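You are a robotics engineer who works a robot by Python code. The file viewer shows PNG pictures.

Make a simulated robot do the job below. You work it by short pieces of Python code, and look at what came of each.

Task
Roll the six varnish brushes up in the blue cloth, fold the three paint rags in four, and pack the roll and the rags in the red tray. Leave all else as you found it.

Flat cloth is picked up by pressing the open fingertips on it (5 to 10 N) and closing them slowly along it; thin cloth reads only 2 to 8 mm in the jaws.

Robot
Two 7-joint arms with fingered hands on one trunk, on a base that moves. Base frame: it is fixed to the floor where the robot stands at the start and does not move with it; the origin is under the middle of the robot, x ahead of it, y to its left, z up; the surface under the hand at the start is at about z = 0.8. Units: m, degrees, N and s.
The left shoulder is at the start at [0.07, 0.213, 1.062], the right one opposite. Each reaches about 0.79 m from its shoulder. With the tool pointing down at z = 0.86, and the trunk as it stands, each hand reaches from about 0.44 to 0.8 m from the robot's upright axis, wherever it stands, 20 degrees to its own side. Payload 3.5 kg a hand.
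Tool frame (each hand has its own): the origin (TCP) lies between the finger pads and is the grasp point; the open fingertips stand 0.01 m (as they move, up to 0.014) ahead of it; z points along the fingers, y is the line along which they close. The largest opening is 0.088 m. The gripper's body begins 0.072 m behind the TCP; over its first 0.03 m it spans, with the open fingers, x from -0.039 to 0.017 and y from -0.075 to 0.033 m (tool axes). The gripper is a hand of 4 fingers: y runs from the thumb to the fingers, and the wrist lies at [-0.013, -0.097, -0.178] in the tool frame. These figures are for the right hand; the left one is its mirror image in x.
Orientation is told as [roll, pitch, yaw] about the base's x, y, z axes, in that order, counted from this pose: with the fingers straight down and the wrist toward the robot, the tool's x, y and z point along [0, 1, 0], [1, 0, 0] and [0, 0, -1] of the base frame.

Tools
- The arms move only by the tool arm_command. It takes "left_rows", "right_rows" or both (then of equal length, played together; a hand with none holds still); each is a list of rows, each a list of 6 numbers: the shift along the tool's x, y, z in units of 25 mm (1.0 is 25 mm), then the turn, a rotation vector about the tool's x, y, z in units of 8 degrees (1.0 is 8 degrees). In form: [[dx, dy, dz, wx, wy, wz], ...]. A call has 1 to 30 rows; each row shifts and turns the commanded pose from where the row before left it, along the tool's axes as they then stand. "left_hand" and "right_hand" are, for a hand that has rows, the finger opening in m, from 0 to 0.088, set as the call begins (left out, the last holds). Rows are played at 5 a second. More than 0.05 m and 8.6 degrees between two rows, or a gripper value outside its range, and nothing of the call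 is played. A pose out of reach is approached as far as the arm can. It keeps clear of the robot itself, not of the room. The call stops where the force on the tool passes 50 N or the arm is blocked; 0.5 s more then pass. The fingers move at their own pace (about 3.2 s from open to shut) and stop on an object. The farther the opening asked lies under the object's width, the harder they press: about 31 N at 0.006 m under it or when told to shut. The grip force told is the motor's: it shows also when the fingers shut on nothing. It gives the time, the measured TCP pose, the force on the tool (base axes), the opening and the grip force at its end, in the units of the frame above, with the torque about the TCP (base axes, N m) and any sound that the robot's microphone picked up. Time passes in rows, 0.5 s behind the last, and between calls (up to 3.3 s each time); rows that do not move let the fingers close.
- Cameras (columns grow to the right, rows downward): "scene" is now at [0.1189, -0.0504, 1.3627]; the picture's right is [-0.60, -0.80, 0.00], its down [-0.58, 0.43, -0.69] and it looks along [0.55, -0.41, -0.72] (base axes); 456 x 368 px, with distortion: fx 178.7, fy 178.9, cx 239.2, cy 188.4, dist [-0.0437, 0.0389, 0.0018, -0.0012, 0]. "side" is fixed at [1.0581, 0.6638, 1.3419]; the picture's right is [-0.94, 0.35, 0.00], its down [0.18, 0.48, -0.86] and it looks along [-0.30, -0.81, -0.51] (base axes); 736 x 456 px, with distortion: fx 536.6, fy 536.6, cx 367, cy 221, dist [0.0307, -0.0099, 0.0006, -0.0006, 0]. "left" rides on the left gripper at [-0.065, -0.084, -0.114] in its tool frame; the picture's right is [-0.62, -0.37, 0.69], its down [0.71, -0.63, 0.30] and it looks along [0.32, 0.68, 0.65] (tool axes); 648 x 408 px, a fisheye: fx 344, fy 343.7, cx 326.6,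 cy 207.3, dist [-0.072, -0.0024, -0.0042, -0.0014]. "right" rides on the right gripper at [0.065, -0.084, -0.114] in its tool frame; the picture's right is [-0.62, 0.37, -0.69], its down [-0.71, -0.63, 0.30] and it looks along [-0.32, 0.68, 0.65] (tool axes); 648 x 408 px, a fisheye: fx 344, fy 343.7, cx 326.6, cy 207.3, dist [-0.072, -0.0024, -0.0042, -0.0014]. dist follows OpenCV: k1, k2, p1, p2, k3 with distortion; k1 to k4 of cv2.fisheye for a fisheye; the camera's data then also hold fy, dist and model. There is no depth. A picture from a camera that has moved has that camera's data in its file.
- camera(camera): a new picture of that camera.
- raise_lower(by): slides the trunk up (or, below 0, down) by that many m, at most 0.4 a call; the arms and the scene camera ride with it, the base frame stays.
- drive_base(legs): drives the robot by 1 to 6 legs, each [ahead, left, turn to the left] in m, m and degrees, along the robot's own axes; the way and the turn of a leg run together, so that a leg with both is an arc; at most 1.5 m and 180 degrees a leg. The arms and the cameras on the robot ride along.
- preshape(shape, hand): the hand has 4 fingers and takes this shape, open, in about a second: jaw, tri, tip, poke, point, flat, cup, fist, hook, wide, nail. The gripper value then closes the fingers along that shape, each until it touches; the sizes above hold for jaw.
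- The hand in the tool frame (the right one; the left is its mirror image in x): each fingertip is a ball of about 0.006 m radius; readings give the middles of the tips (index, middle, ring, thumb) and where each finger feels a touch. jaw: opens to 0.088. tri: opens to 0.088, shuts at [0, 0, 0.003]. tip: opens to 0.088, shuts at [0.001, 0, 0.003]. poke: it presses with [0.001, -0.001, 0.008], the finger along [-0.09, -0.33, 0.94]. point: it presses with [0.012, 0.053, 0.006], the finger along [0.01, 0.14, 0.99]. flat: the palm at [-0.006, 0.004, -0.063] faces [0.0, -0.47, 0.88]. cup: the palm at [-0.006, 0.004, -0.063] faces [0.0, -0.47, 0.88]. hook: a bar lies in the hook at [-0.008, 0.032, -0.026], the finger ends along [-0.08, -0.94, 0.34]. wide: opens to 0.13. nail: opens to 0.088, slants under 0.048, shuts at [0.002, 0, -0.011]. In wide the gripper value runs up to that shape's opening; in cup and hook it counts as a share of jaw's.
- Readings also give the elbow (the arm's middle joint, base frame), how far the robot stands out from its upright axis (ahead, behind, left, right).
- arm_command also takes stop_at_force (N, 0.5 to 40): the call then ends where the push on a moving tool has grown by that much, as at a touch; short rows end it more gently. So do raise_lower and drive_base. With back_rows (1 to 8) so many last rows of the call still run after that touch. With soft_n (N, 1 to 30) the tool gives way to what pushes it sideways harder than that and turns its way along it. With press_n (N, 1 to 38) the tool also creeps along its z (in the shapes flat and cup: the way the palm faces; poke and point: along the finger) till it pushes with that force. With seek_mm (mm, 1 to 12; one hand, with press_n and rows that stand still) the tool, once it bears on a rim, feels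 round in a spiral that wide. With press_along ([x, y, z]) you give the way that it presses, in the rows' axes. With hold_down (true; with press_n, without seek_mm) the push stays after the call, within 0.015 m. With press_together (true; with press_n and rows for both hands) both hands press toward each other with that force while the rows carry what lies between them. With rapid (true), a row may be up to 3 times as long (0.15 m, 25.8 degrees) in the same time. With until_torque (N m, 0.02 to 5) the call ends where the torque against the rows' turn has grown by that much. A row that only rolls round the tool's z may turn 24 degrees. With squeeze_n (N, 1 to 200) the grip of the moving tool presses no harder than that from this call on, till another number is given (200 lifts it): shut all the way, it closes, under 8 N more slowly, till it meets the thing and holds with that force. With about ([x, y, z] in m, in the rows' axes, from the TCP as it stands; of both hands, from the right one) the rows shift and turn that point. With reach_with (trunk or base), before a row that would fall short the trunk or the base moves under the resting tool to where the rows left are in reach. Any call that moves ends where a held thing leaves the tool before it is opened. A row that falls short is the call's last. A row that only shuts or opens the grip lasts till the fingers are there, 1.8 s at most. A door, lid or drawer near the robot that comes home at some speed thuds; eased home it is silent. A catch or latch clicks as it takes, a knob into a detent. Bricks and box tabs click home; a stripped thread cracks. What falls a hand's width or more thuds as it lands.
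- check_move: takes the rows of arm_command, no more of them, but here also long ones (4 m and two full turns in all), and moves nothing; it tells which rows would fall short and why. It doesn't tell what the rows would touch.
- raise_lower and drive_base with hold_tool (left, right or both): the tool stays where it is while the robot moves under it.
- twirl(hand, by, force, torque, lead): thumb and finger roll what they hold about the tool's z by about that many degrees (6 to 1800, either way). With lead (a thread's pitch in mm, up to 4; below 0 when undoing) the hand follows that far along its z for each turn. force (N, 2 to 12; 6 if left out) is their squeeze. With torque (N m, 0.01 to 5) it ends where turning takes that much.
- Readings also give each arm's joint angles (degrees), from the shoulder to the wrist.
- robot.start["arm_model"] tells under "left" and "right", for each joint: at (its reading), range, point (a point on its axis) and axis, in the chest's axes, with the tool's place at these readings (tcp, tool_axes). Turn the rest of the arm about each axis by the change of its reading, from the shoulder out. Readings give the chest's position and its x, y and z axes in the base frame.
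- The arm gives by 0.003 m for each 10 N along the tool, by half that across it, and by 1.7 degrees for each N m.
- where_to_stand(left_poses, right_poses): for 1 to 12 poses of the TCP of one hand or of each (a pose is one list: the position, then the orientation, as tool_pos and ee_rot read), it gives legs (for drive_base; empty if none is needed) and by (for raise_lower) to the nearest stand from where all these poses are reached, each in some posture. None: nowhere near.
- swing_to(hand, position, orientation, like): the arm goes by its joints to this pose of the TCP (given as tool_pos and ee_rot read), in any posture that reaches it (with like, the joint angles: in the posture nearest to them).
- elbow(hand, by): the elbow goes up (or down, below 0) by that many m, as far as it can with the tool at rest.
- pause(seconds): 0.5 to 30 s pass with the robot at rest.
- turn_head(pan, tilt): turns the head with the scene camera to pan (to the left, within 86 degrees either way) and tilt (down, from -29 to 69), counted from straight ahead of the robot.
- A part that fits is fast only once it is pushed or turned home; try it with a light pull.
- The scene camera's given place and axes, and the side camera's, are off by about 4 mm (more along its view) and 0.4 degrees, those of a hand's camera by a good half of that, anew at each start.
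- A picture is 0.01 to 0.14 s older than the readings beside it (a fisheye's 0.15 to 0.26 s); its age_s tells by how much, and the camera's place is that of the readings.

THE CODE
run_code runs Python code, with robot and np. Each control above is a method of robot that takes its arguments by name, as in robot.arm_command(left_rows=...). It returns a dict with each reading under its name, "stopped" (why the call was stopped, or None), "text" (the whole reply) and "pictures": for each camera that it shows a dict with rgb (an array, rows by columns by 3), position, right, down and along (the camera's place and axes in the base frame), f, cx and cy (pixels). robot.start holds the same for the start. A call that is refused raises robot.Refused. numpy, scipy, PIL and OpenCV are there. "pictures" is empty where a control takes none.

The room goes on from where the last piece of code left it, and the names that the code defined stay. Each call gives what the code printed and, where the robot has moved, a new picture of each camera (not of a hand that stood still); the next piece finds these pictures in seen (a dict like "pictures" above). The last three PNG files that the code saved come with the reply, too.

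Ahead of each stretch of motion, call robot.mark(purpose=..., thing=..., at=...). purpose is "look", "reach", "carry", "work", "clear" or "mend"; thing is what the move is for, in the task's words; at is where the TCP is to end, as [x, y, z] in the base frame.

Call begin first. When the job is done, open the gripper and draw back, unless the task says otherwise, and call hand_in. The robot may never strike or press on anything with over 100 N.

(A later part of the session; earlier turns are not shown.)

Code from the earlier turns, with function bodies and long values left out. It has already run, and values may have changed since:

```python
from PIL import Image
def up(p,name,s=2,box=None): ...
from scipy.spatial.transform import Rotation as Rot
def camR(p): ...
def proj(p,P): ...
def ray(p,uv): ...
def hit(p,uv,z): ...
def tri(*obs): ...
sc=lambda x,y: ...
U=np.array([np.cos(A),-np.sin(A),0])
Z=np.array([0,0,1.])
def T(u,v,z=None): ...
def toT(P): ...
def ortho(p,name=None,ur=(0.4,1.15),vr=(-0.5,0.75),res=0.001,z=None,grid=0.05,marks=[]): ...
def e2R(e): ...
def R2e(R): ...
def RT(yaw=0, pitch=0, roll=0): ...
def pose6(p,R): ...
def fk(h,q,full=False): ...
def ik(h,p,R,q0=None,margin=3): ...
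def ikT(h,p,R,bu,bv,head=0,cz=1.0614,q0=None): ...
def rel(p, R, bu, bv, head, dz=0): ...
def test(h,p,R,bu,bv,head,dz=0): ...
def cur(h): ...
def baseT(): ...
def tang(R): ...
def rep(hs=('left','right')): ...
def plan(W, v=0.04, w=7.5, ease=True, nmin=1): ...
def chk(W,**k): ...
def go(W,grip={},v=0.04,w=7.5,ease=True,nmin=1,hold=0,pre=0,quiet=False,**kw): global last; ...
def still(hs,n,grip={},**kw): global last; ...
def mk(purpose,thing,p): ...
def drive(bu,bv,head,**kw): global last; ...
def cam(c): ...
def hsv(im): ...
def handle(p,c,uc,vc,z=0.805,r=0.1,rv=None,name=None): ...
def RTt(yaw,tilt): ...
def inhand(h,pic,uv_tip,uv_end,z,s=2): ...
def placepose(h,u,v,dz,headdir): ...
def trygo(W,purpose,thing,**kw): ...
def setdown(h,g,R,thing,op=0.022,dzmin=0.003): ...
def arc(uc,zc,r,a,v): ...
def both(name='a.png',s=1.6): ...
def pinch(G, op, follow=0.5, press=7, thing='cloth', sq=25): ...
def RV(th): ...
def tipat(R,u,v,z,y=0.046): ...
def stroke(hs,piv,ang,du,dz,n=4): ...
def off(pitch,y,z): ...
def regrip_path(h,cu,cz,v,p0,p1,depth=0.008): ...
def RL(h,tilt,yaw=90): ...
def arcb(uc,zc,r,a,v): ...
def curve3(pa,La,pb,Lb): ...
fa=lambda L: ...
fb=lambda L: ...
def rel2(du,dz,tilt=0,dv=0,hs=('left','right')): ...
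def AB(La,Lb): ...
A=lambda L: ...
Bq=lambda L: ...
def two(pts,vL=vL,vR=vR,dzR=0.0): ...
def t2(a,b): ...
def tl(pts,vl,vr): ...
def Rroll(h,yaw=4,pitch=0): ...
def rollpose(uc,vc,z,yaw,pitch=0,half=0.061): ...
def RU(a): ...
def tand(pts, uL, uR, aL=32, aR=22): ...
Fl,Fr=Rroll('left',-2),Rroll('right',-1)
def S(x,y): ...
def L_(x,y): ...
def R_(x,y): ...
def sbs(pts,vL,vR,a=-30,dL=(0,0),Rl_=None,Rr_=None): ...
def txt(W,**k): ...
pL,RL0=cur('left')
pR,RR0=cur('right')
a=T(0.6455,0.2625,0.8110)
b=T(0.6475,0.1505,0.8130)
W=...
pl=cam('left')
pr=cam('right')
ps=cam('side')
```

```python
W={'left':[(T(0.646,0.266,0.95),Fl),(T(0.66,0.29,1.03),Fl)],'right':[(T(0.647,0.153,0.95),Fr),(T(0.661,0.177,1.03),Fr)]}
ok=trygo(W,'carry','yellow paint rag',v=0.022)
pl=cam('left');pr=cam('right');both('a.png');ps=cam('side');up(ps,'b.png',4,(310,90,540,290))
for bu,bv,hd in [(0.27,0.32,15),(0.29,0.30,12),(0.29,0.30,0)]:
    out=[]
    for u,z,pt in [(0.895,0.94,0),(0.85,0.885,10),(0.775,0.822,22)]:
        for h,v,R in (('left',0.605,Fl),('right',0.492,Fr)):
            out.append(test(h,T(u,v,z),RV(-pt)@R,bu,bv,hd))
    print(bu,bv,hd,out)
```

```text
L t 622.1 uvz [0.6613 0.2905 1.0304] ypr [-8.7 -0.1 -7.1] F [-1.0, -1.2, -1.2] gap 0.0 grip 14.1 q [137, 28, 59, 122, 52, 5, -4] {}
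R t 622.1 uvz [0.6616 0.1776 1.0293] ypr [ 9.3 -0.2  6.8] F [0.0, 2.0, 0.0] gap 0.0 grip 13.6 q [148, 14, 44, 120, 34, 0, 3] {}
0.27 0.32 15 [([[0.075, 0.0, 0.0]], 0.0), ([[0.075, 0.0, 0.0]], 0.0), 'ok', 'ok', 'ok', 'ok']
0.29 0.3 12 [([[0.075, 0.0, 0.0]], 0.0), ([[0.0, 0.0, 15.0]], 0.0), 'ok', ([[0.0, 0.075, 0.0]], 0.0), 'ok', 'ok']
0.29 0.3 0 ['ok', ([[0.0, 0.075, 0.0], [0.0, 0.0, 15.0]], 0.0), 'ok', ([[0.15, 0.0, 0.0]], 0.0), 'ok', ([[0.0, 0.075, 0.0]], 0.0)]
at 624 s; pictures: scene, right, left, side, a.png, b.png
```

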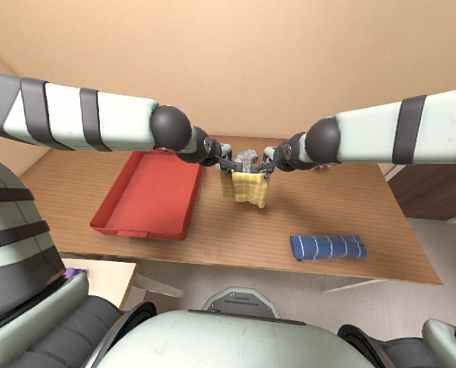

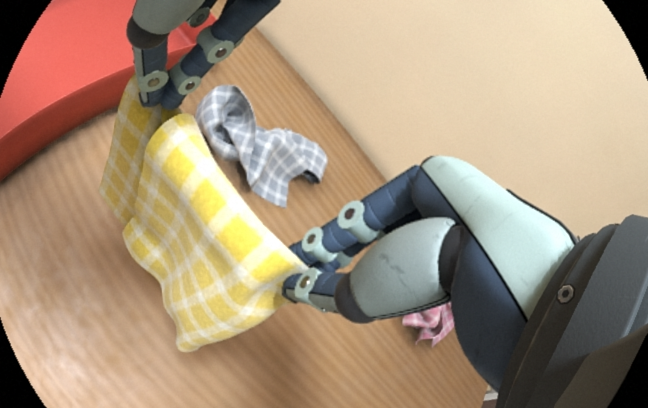

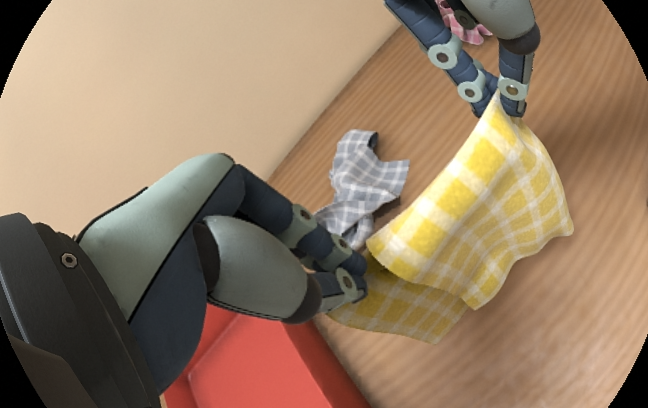

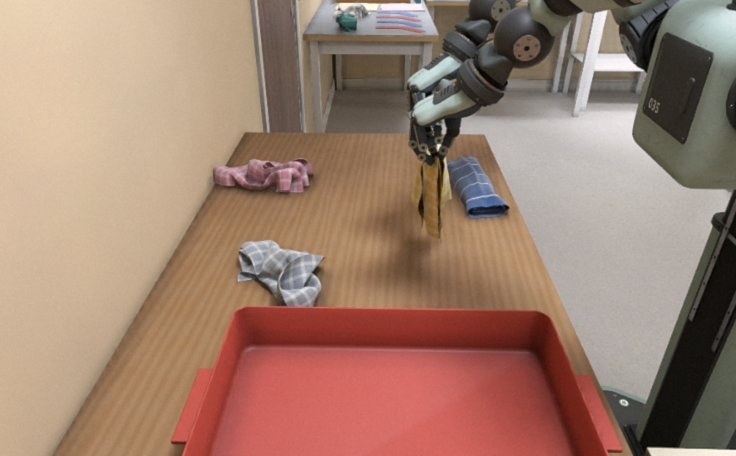

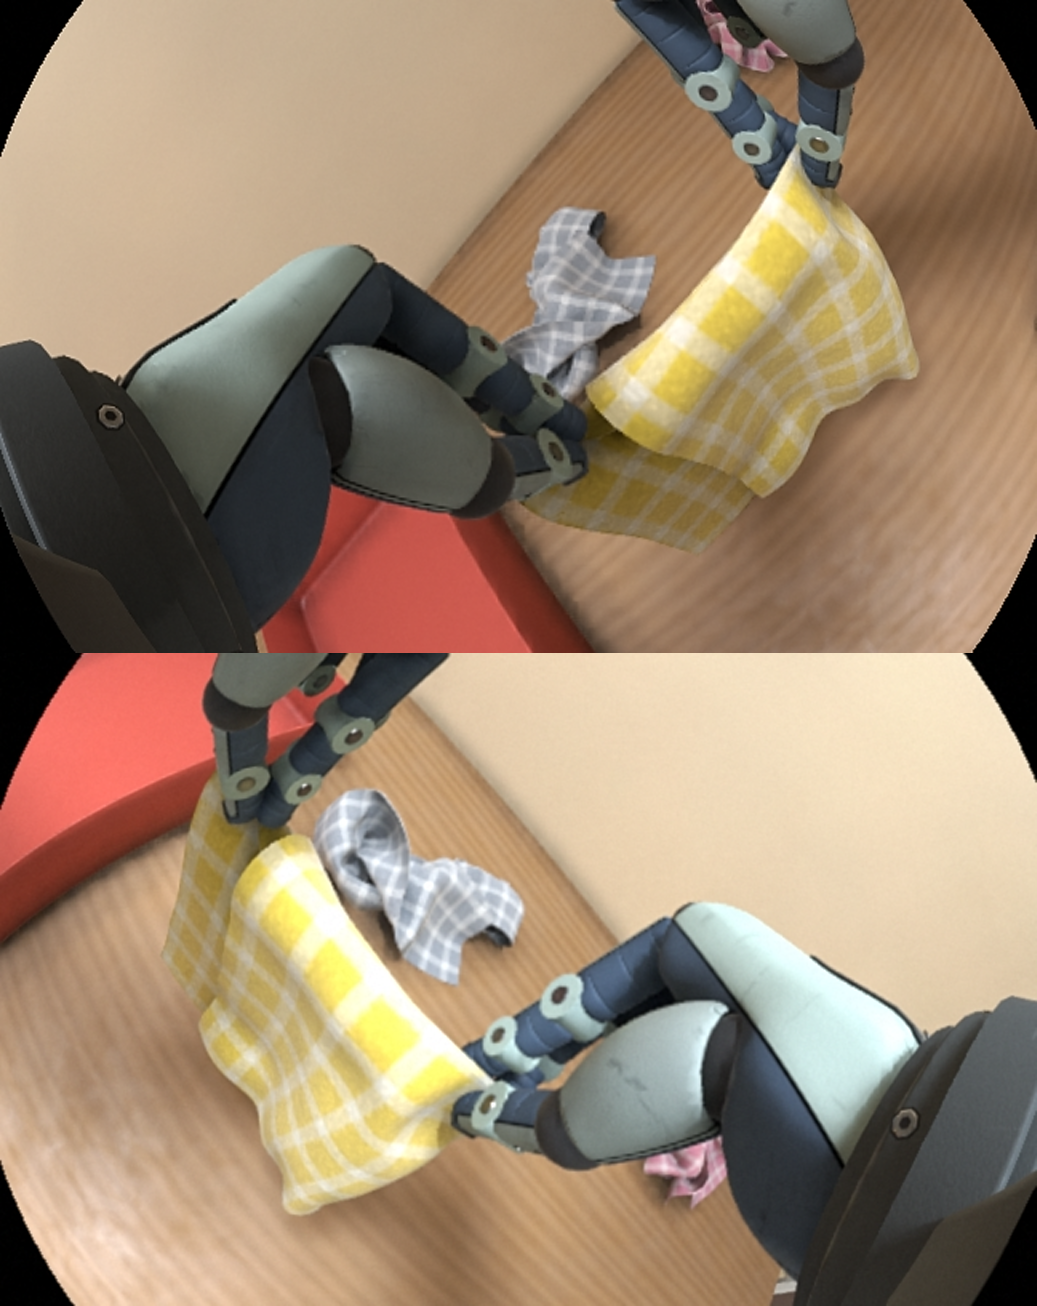

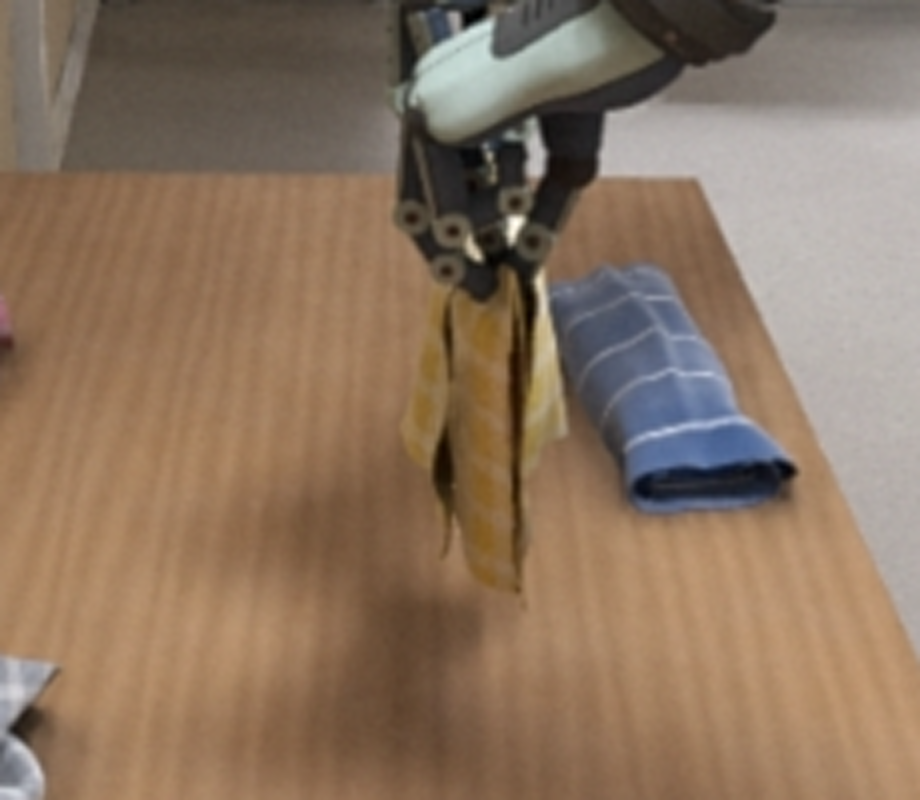

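```python
Fr2=RU(7)@Fr
for bu,bv,hd in [(0.30,0.32,14),(0.315,0.32,14),(0.30,0.33,12)]:
    out=[]
    for u,z,pt in [(0.895,0.97,8),(0.895,0.94,10),(0.85,0.885,15),(0.775,0.822,22)]:
        for h,v,R in (('left',0.615,Fl),('right',0.50,Fr2)):
            out.append(test(h,T(u,v,z),RV(-pt)@R,bu,bv,hd))
    print(bu,bv,hd,out)
```

```text
0.3 0.32 14 ['ok', 'ok', 'ok', 'ok', 'ok', 'ok', 'ok', 'ok']
0.315 0.32 14 ['ok', 'ok', 'ok', 'ok', 'ok', 'ok', 'ok', 'ok']
0.3 0.33 12 ['ok', 'ok', 'ok', 'ok', 'ok', 'ok', 'ok', 'ok']
at 624 s; pictures: scene, side
```

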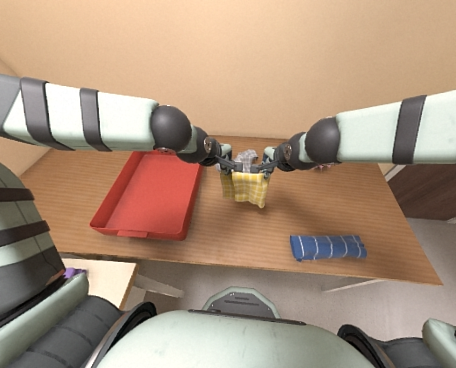

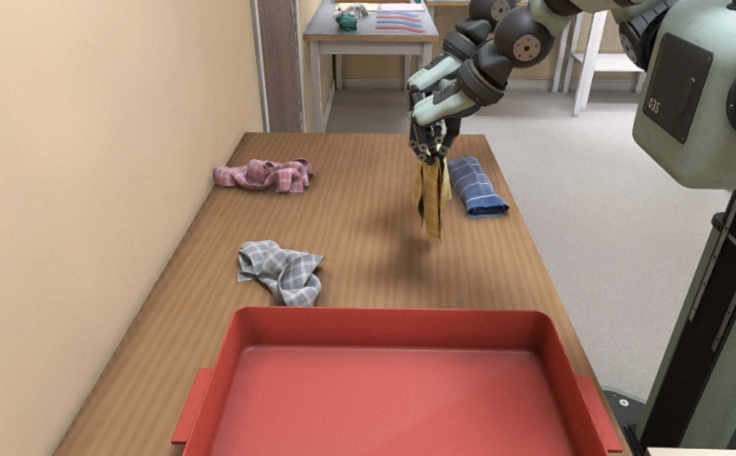

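```python
mk('carry','yellow paint rag',T(0.775,0.555,0.822))
drive(0.305,0.32,13)
rep()
W={'left':[(T(0.84,0.605,1.025),RV(-5)@Fl),(T(0.888,0.614,0.965),RV(-9)@Fl)],'right':[(T(0.845,0.492,1.025),RV(-5)@RU(4)@Fr),(T(0.888,0.50,0.965),RV(-9)@Fr2)]}
ok=trygo(W,'carry','yellow paint rag',v=0.025)
pl=cam('left');pr=cam('right');both('a.png');ps=cam('side');up(ps,'b.png',3,(130,170,450,456))
```

```text
base [ 0.3027  0.3192 13.1   ] None chest z 1.1476
L t 625.6 uvz [0.7497 0.4976 1.0294] ypr [ 4.9 -0.1 -7.1] F [-0.5, -1.4, -1.2] gap 0.0 grip 14.1 q [137, 28, 59, 122, 52, 5, -4] {}
R t 625.6 uvz [0.7766 0.388  1.0293] ypr [22.9 -0.2  6.8] F [0.1, 1.3, -0.2] gap 0.0 grip 13.7 q [148, 14, 44, 120, 34, 1, 4] {}
L t 628.8 uvz [0.8886 0.6139 0.9653] ypr [-9.2  8.8 -5.4] F [-0.7, -0.5, -1.3] gap 0.0 grip 13.6 q [117, 35, 50, 88, 24, -1, -52] {}
R t 628.8 uvz [0.8884 0.5003 0.9646] ypr [ 8.9 10.1 12.2] F [0.1, 0.9, -0.2] gap 0.0 grip 13.9 q [126, -9, 40, 86, 34, 10, 16] {}
at 630 s; pictures: scene, right, left, side, a.png, b.png
```

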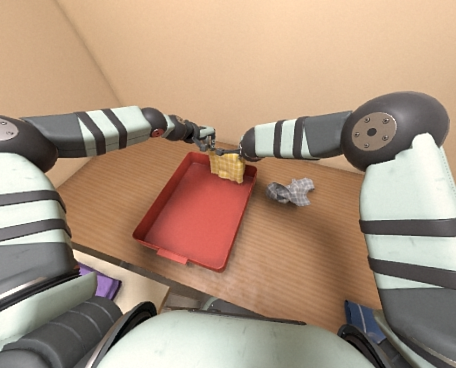

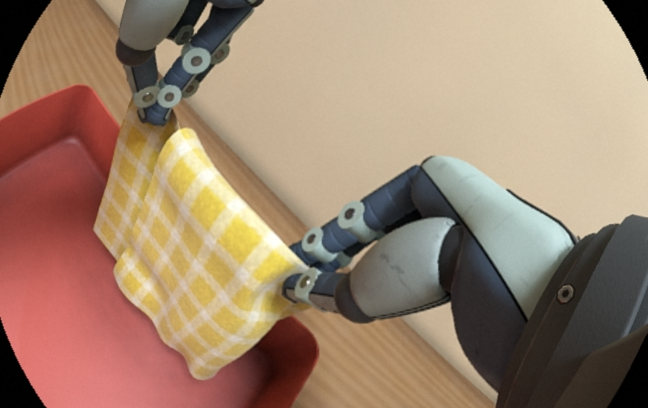

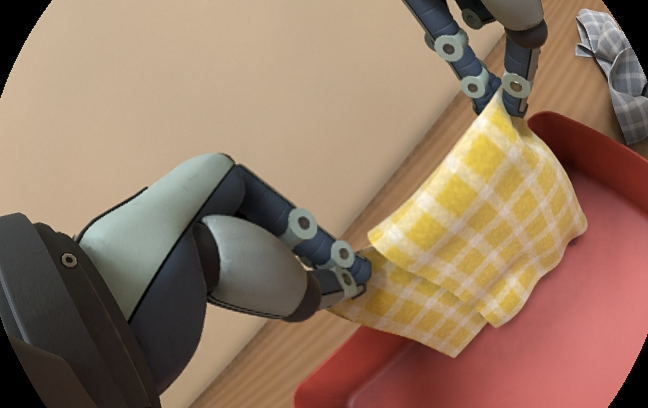

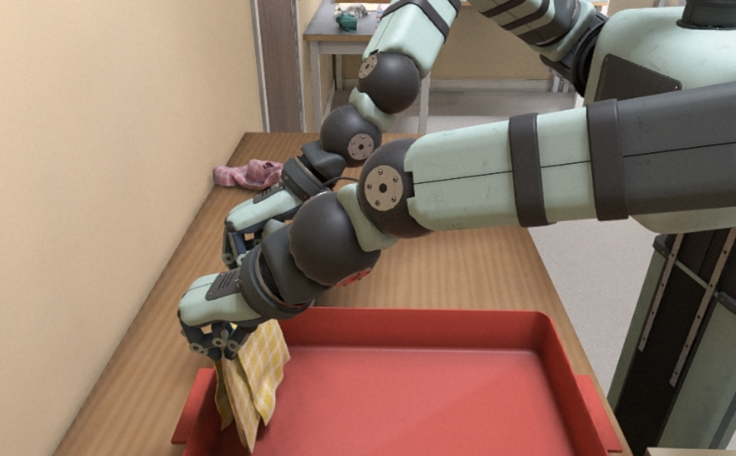

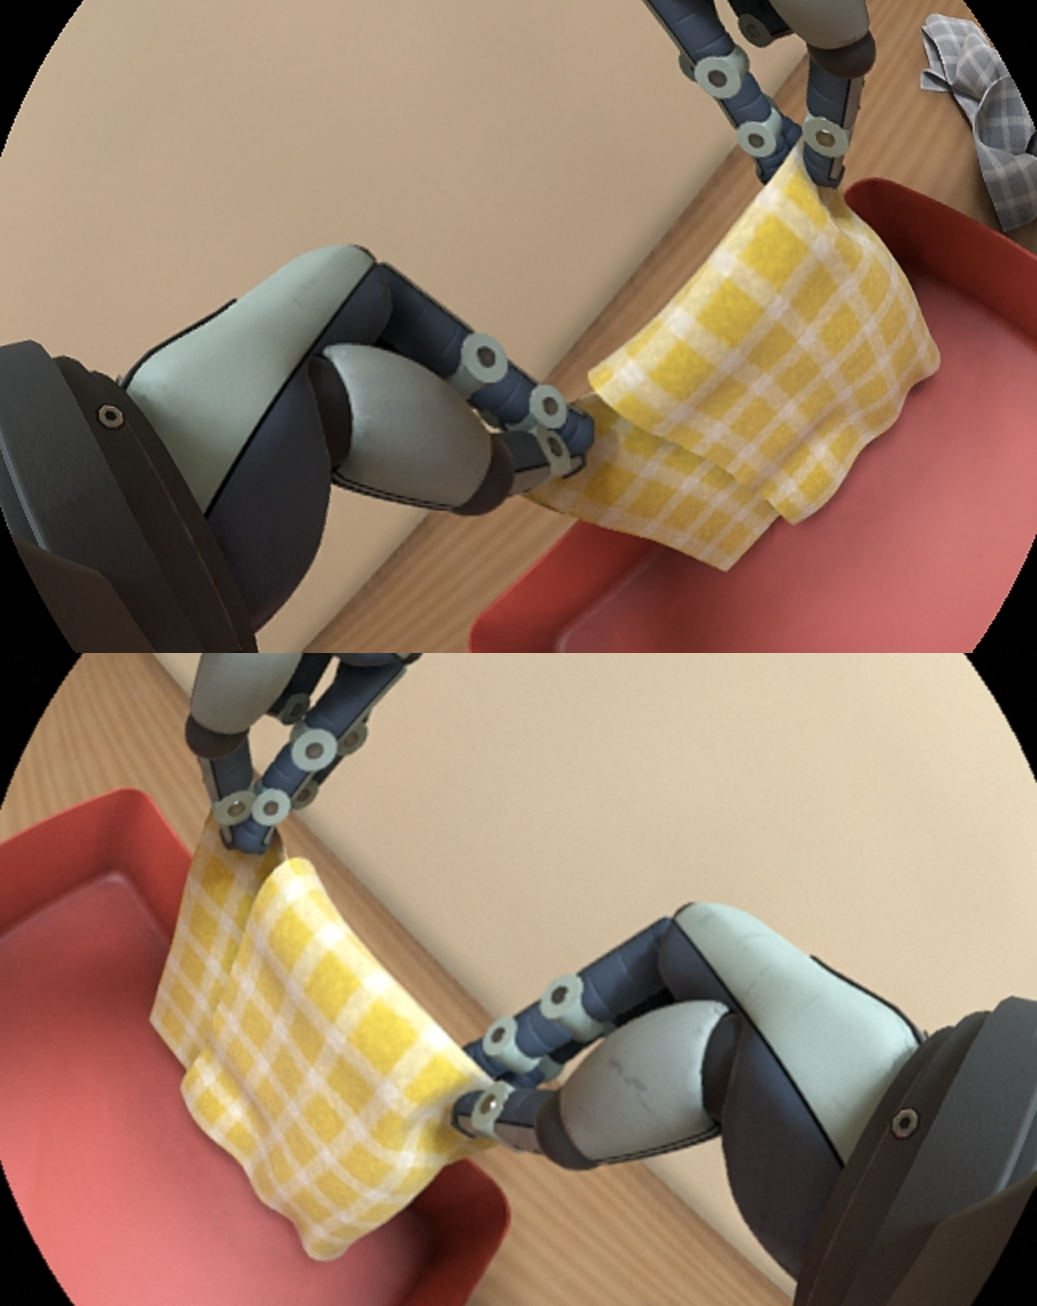

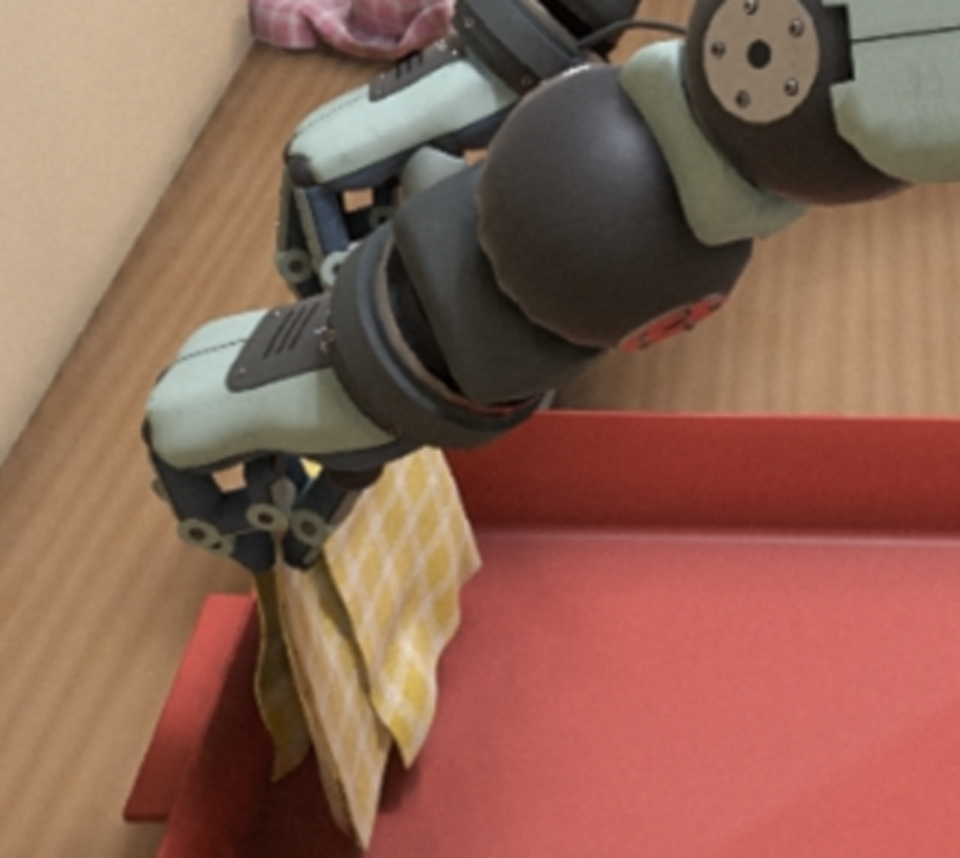

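```python
pts=[(0.893,0.945,10),(0.864,0.922,13),(0.828,0.893,16),(0.79,0.854,20),(0.760,0.825,23)]
W={'left':[(T(u,0.613,z),RV(-a)@Fl) for u,z,a in pts],'right':[(T(u,0.50,z),RV(-a)@RU(7-(a-10)*0.4)@Fr) for u,z,a in pts]}
ok=trygo(W,'carry','yellow paint rag',v=0.014,stop_at_force=12)
pl=cam('left');pr=cam('right');both('a.png');ps=cam('side');up(ps,'b.png',3,(130,200,450,456))
```

```text
L t 638.4 uvz [0.7594 0.6131 0.8253] ypr [-9.5 22.8 -3.2] F [-0.8, -0.9, -0.5] gap 0.0 grip 13.7 q [97, 56, 36, 115, -20, 30, -87] {}
R t 638.4 uvz [0.7603 0.5001 0.8256] ypr [ 9.6 22.8  5.5] F [0.0, 0.7, -0.1] gap 0.0 grip 14.0 q [96, -22, 51, 93, 79, 50, 42] {}
at 639 s; pictures: scene, right, left, side, a.png, b.png
```

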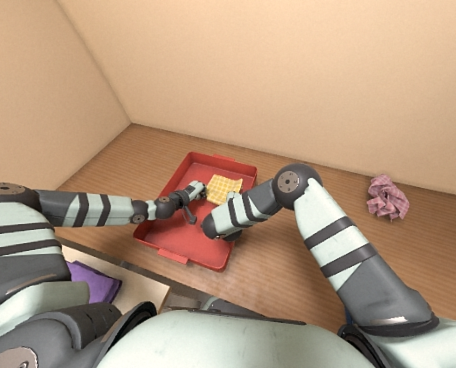

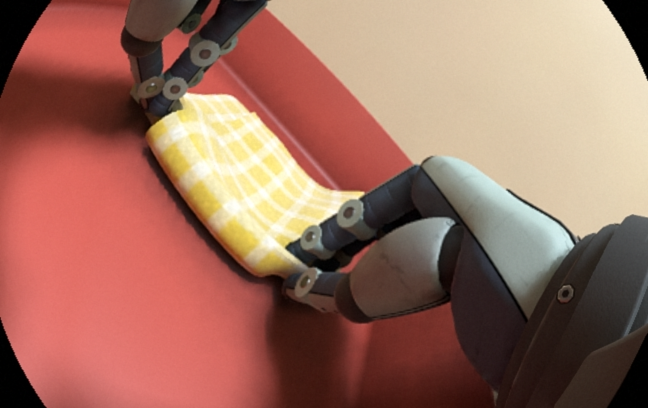

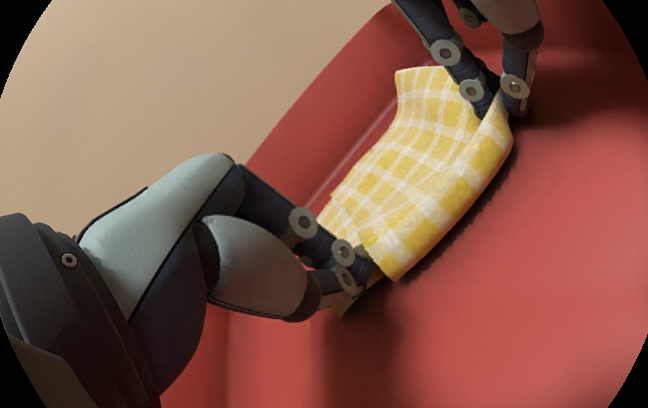

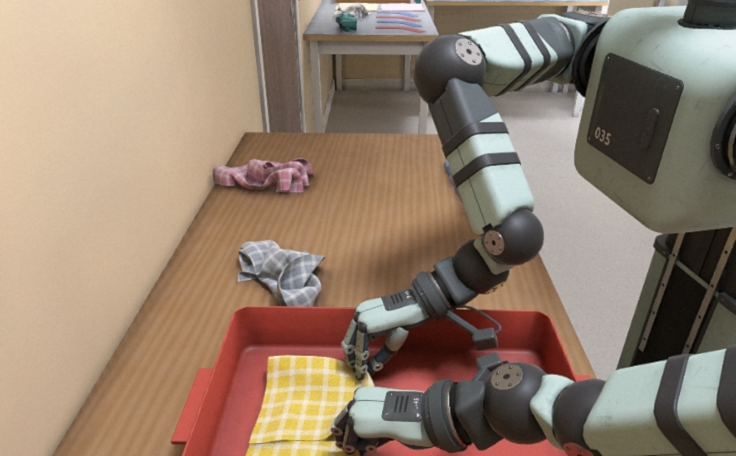

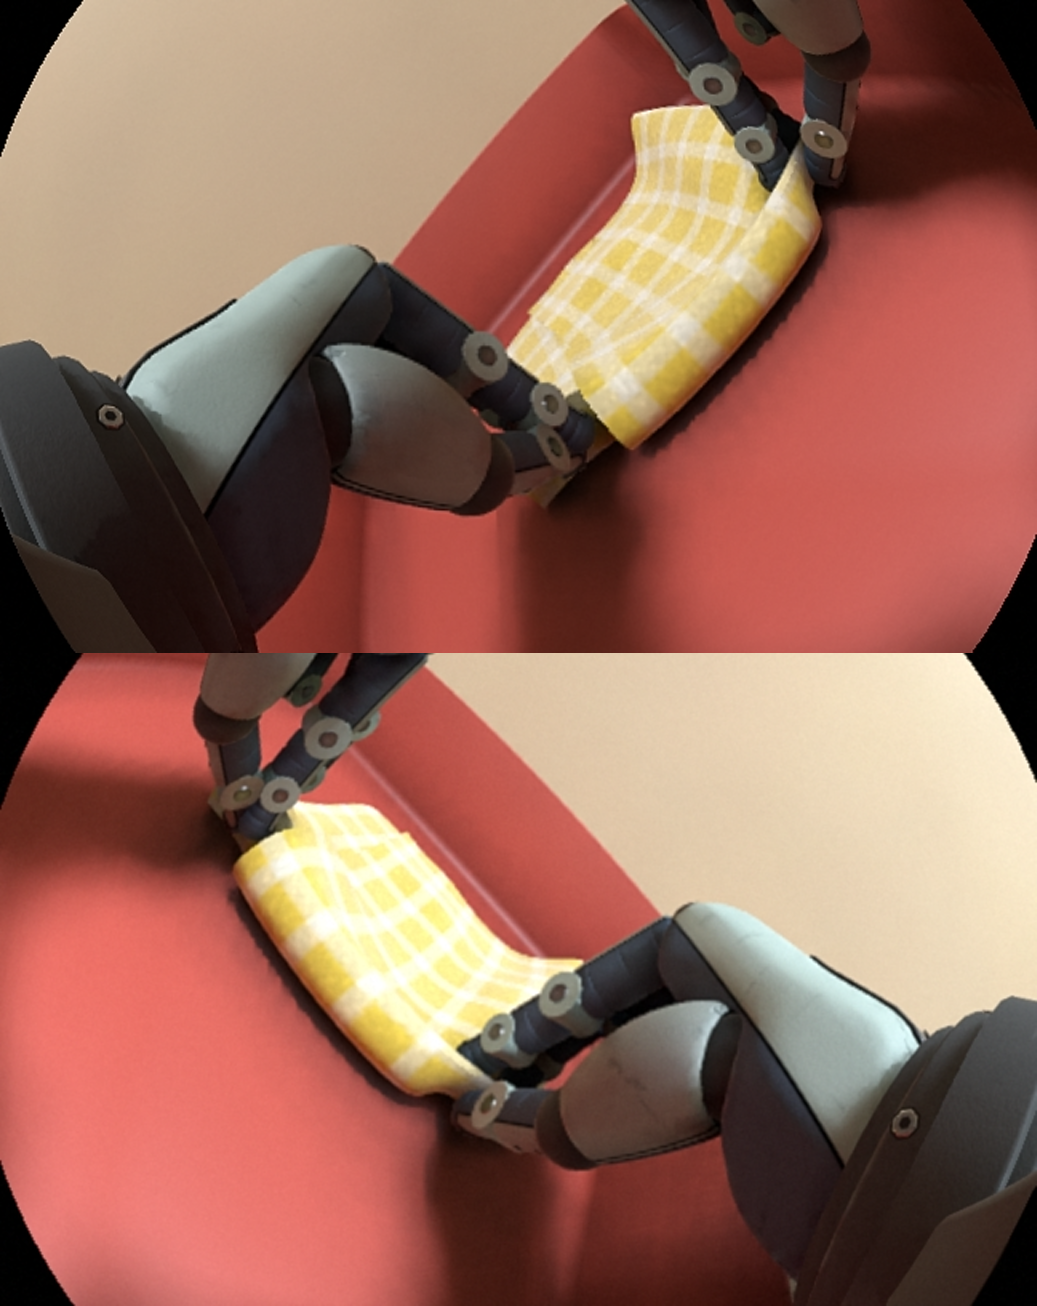

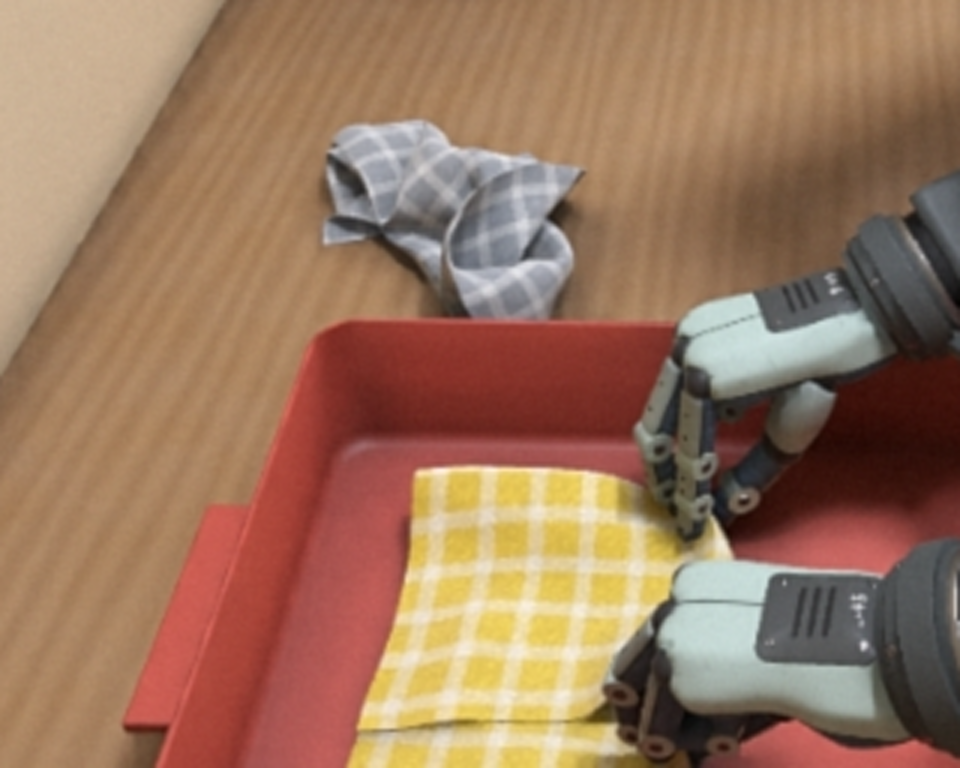

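```python
pL,RL0=cur('left');pR,RR0=cur('right')
W={'left':[(pL-U*0.010+Z*0.004,RL0),(pL-U*0.018+Z*0.04,RL0),(T(0.765,0.60,0.935),RV(-5)@Fl)],'right':[(pR-U*0.010+Z*0.004,RR0),(pR-U*0.018+Z*0.04,RR0),(T(0.775,0.46,0.945),RV(-5)@Fr)]}
ok=trygo(W,'clear','yellow paint rag',grip={'left':0.024,'right':0.024},v=[0.003,0.014,0.025],pre=1)
pl=cam('left');pr=cam('right');both('a.png');ps=cam('side');up(ps,'b.png',4,(200,300,440,456))
Image.fromarray(np.hstack([ortho(p,None,ur=(0.68,0.95),vr=(0.43,0.70),res=0.0006,z=0.808) for p in (ps,pl,pr)])).save('c.png')
```

```text
NOT MOVED: right hand would fall short: row 6 (row 6: the arm would meet the robot's body; short by 0.007 m and 0.0 degrees; another posture of the arm reaches the last pose; with reach_with the robot looks for a place from which the rows are in reach)
left fingertips at the last pose, as now bent (base frame): [[0.923, 0.276, 0.935], [0.939, 0.282, 0.931], [0.938, 0.305, 0.986], [0.927, 0.283, 0.932]]
right fingertips at the last pose, as now bent (base frame): [[0.892, 0.154, 0.943], [0.891, 0.138, 0.942], [0.874, 0.12, 0.997], [0.879, 0.147, 0.94]]
at 639 s; pictures: scene, side, a.png, b.png, c.png
```

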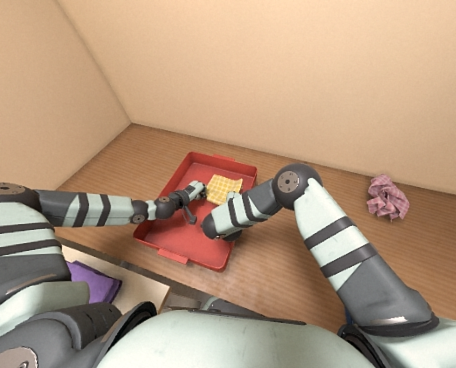

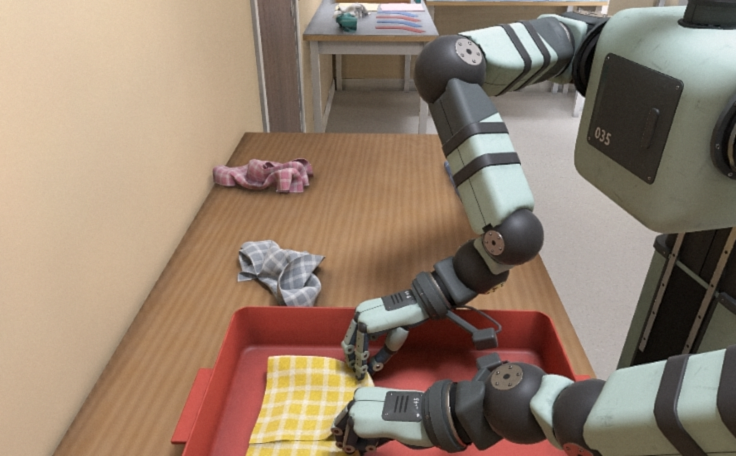

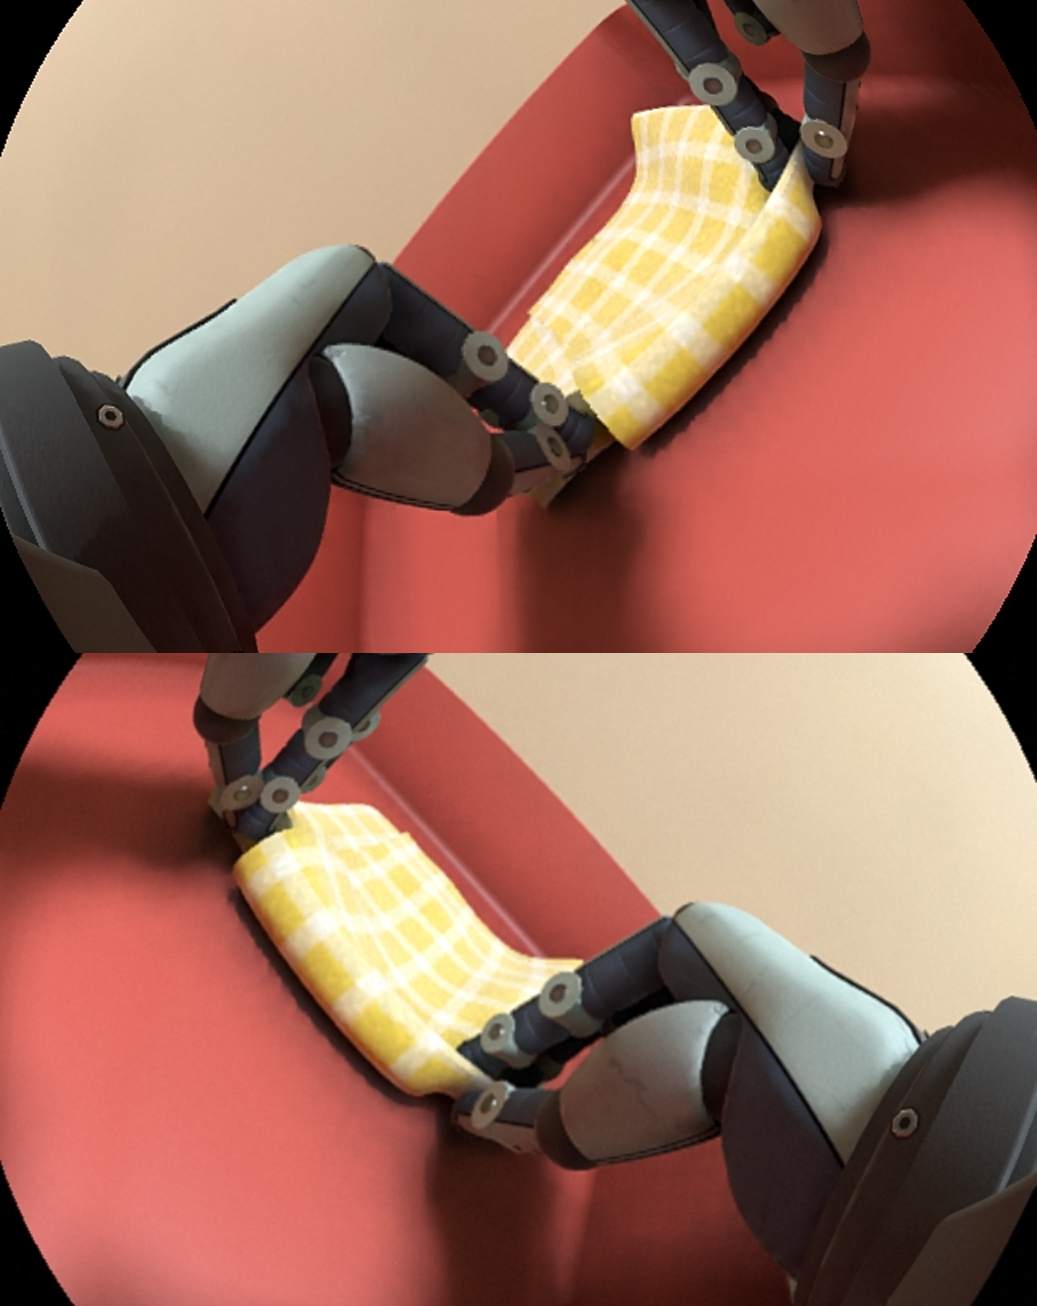

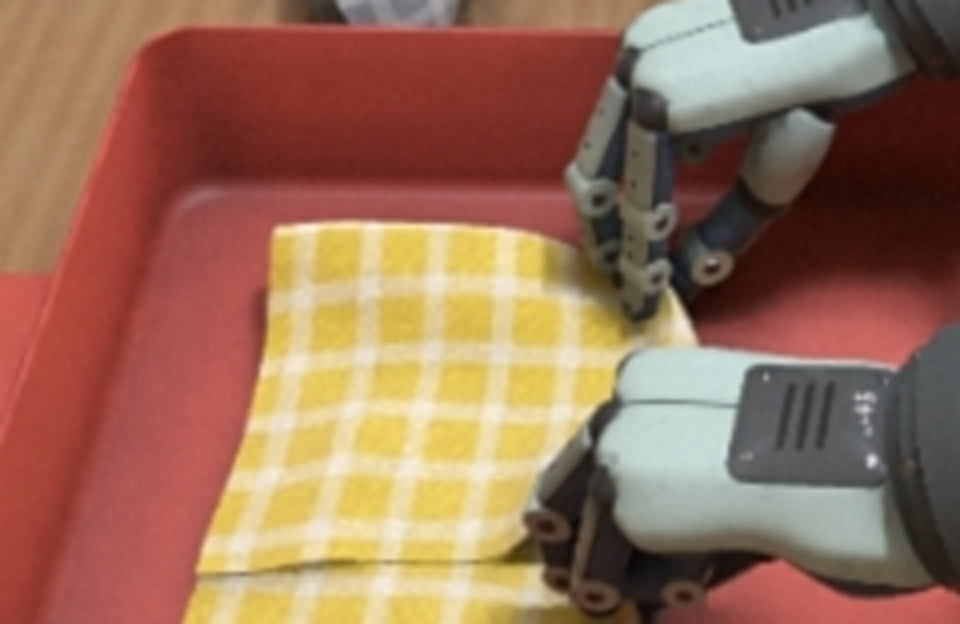

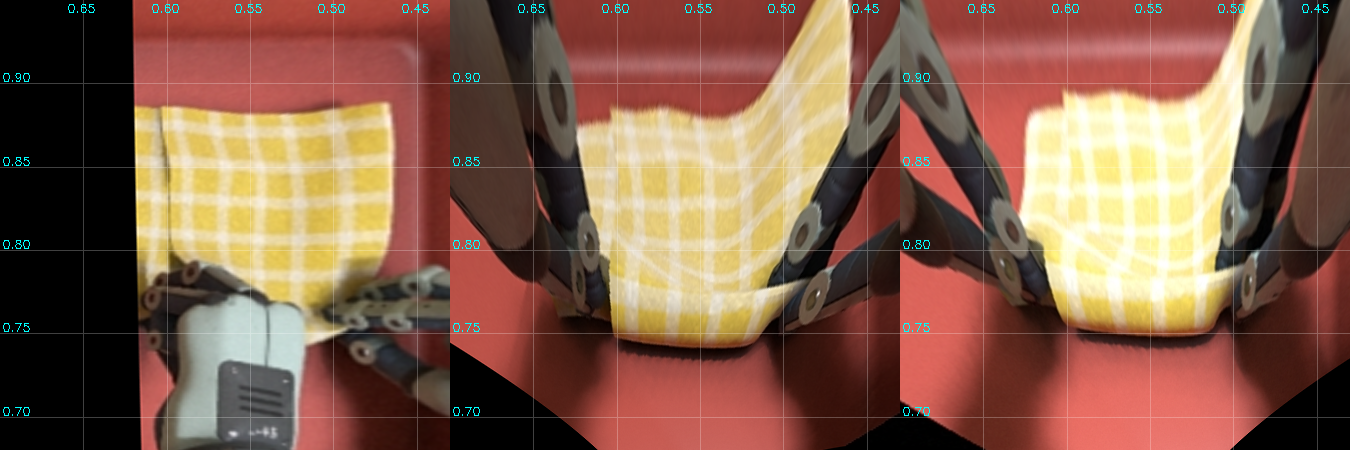

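```python
pL,RL0=cur('left');pR,RR0=cur('right')
Rr1=Rot.from_euler('z',6,degrees=True).as_matrix()@RR0
W={'left':[(pL-U*0.009+Z*0.004,RL0),(pL-U*0.014+Z*0.04,RV(4)@RL0),(T(0.775,0.60,0.935),RV(-3)@Fl)],'right':[(pR-U*0.008+Z*0.004,RR0),(pR-U*0.010+Z*0.04,RV(4)@Rr1),(T(0.785,0.455,0.945),RT(22,3))]}
ok=trygo(W,'clear','yellow paint rag',grip={'left':0.024,'right':0.024},v=[0.003,0.014,0.025],pre=1)
pl=cam('left');pr=cam('right');both('a.png');ps=cam('side');up(ps,'b.png',4,(200,300,440,456))
Image.fromarray(np.hstack([ortho(p,None,ur=(0.68,0.95),vr=(0.43,0.70),res=0.0006,z=0.808) for p in (ps,pl,pr)])).save('c.png')
```

```text
L t 642.0 uvz [0.7752 0.5993 0.935 ] ypr [-9.2  2.7 -6.8] F [-0.4, -0.5, -1.2] gap 0.0244 grip 0.1 q [125, 46, 43, 114, 29, 8, -47] {}
R t 642.0 uvz [0.7846 0.4548 0.9456] ypr [22.2  2.9  0.1] F [0.0, 0.7, 0.0] gap 0.0244 grip 0.0 q [118, 5, 65, 106, 61, 19, 1] {}
at 642 s; pictures: scene, right, left, side, a.png, b.png, c.png
```

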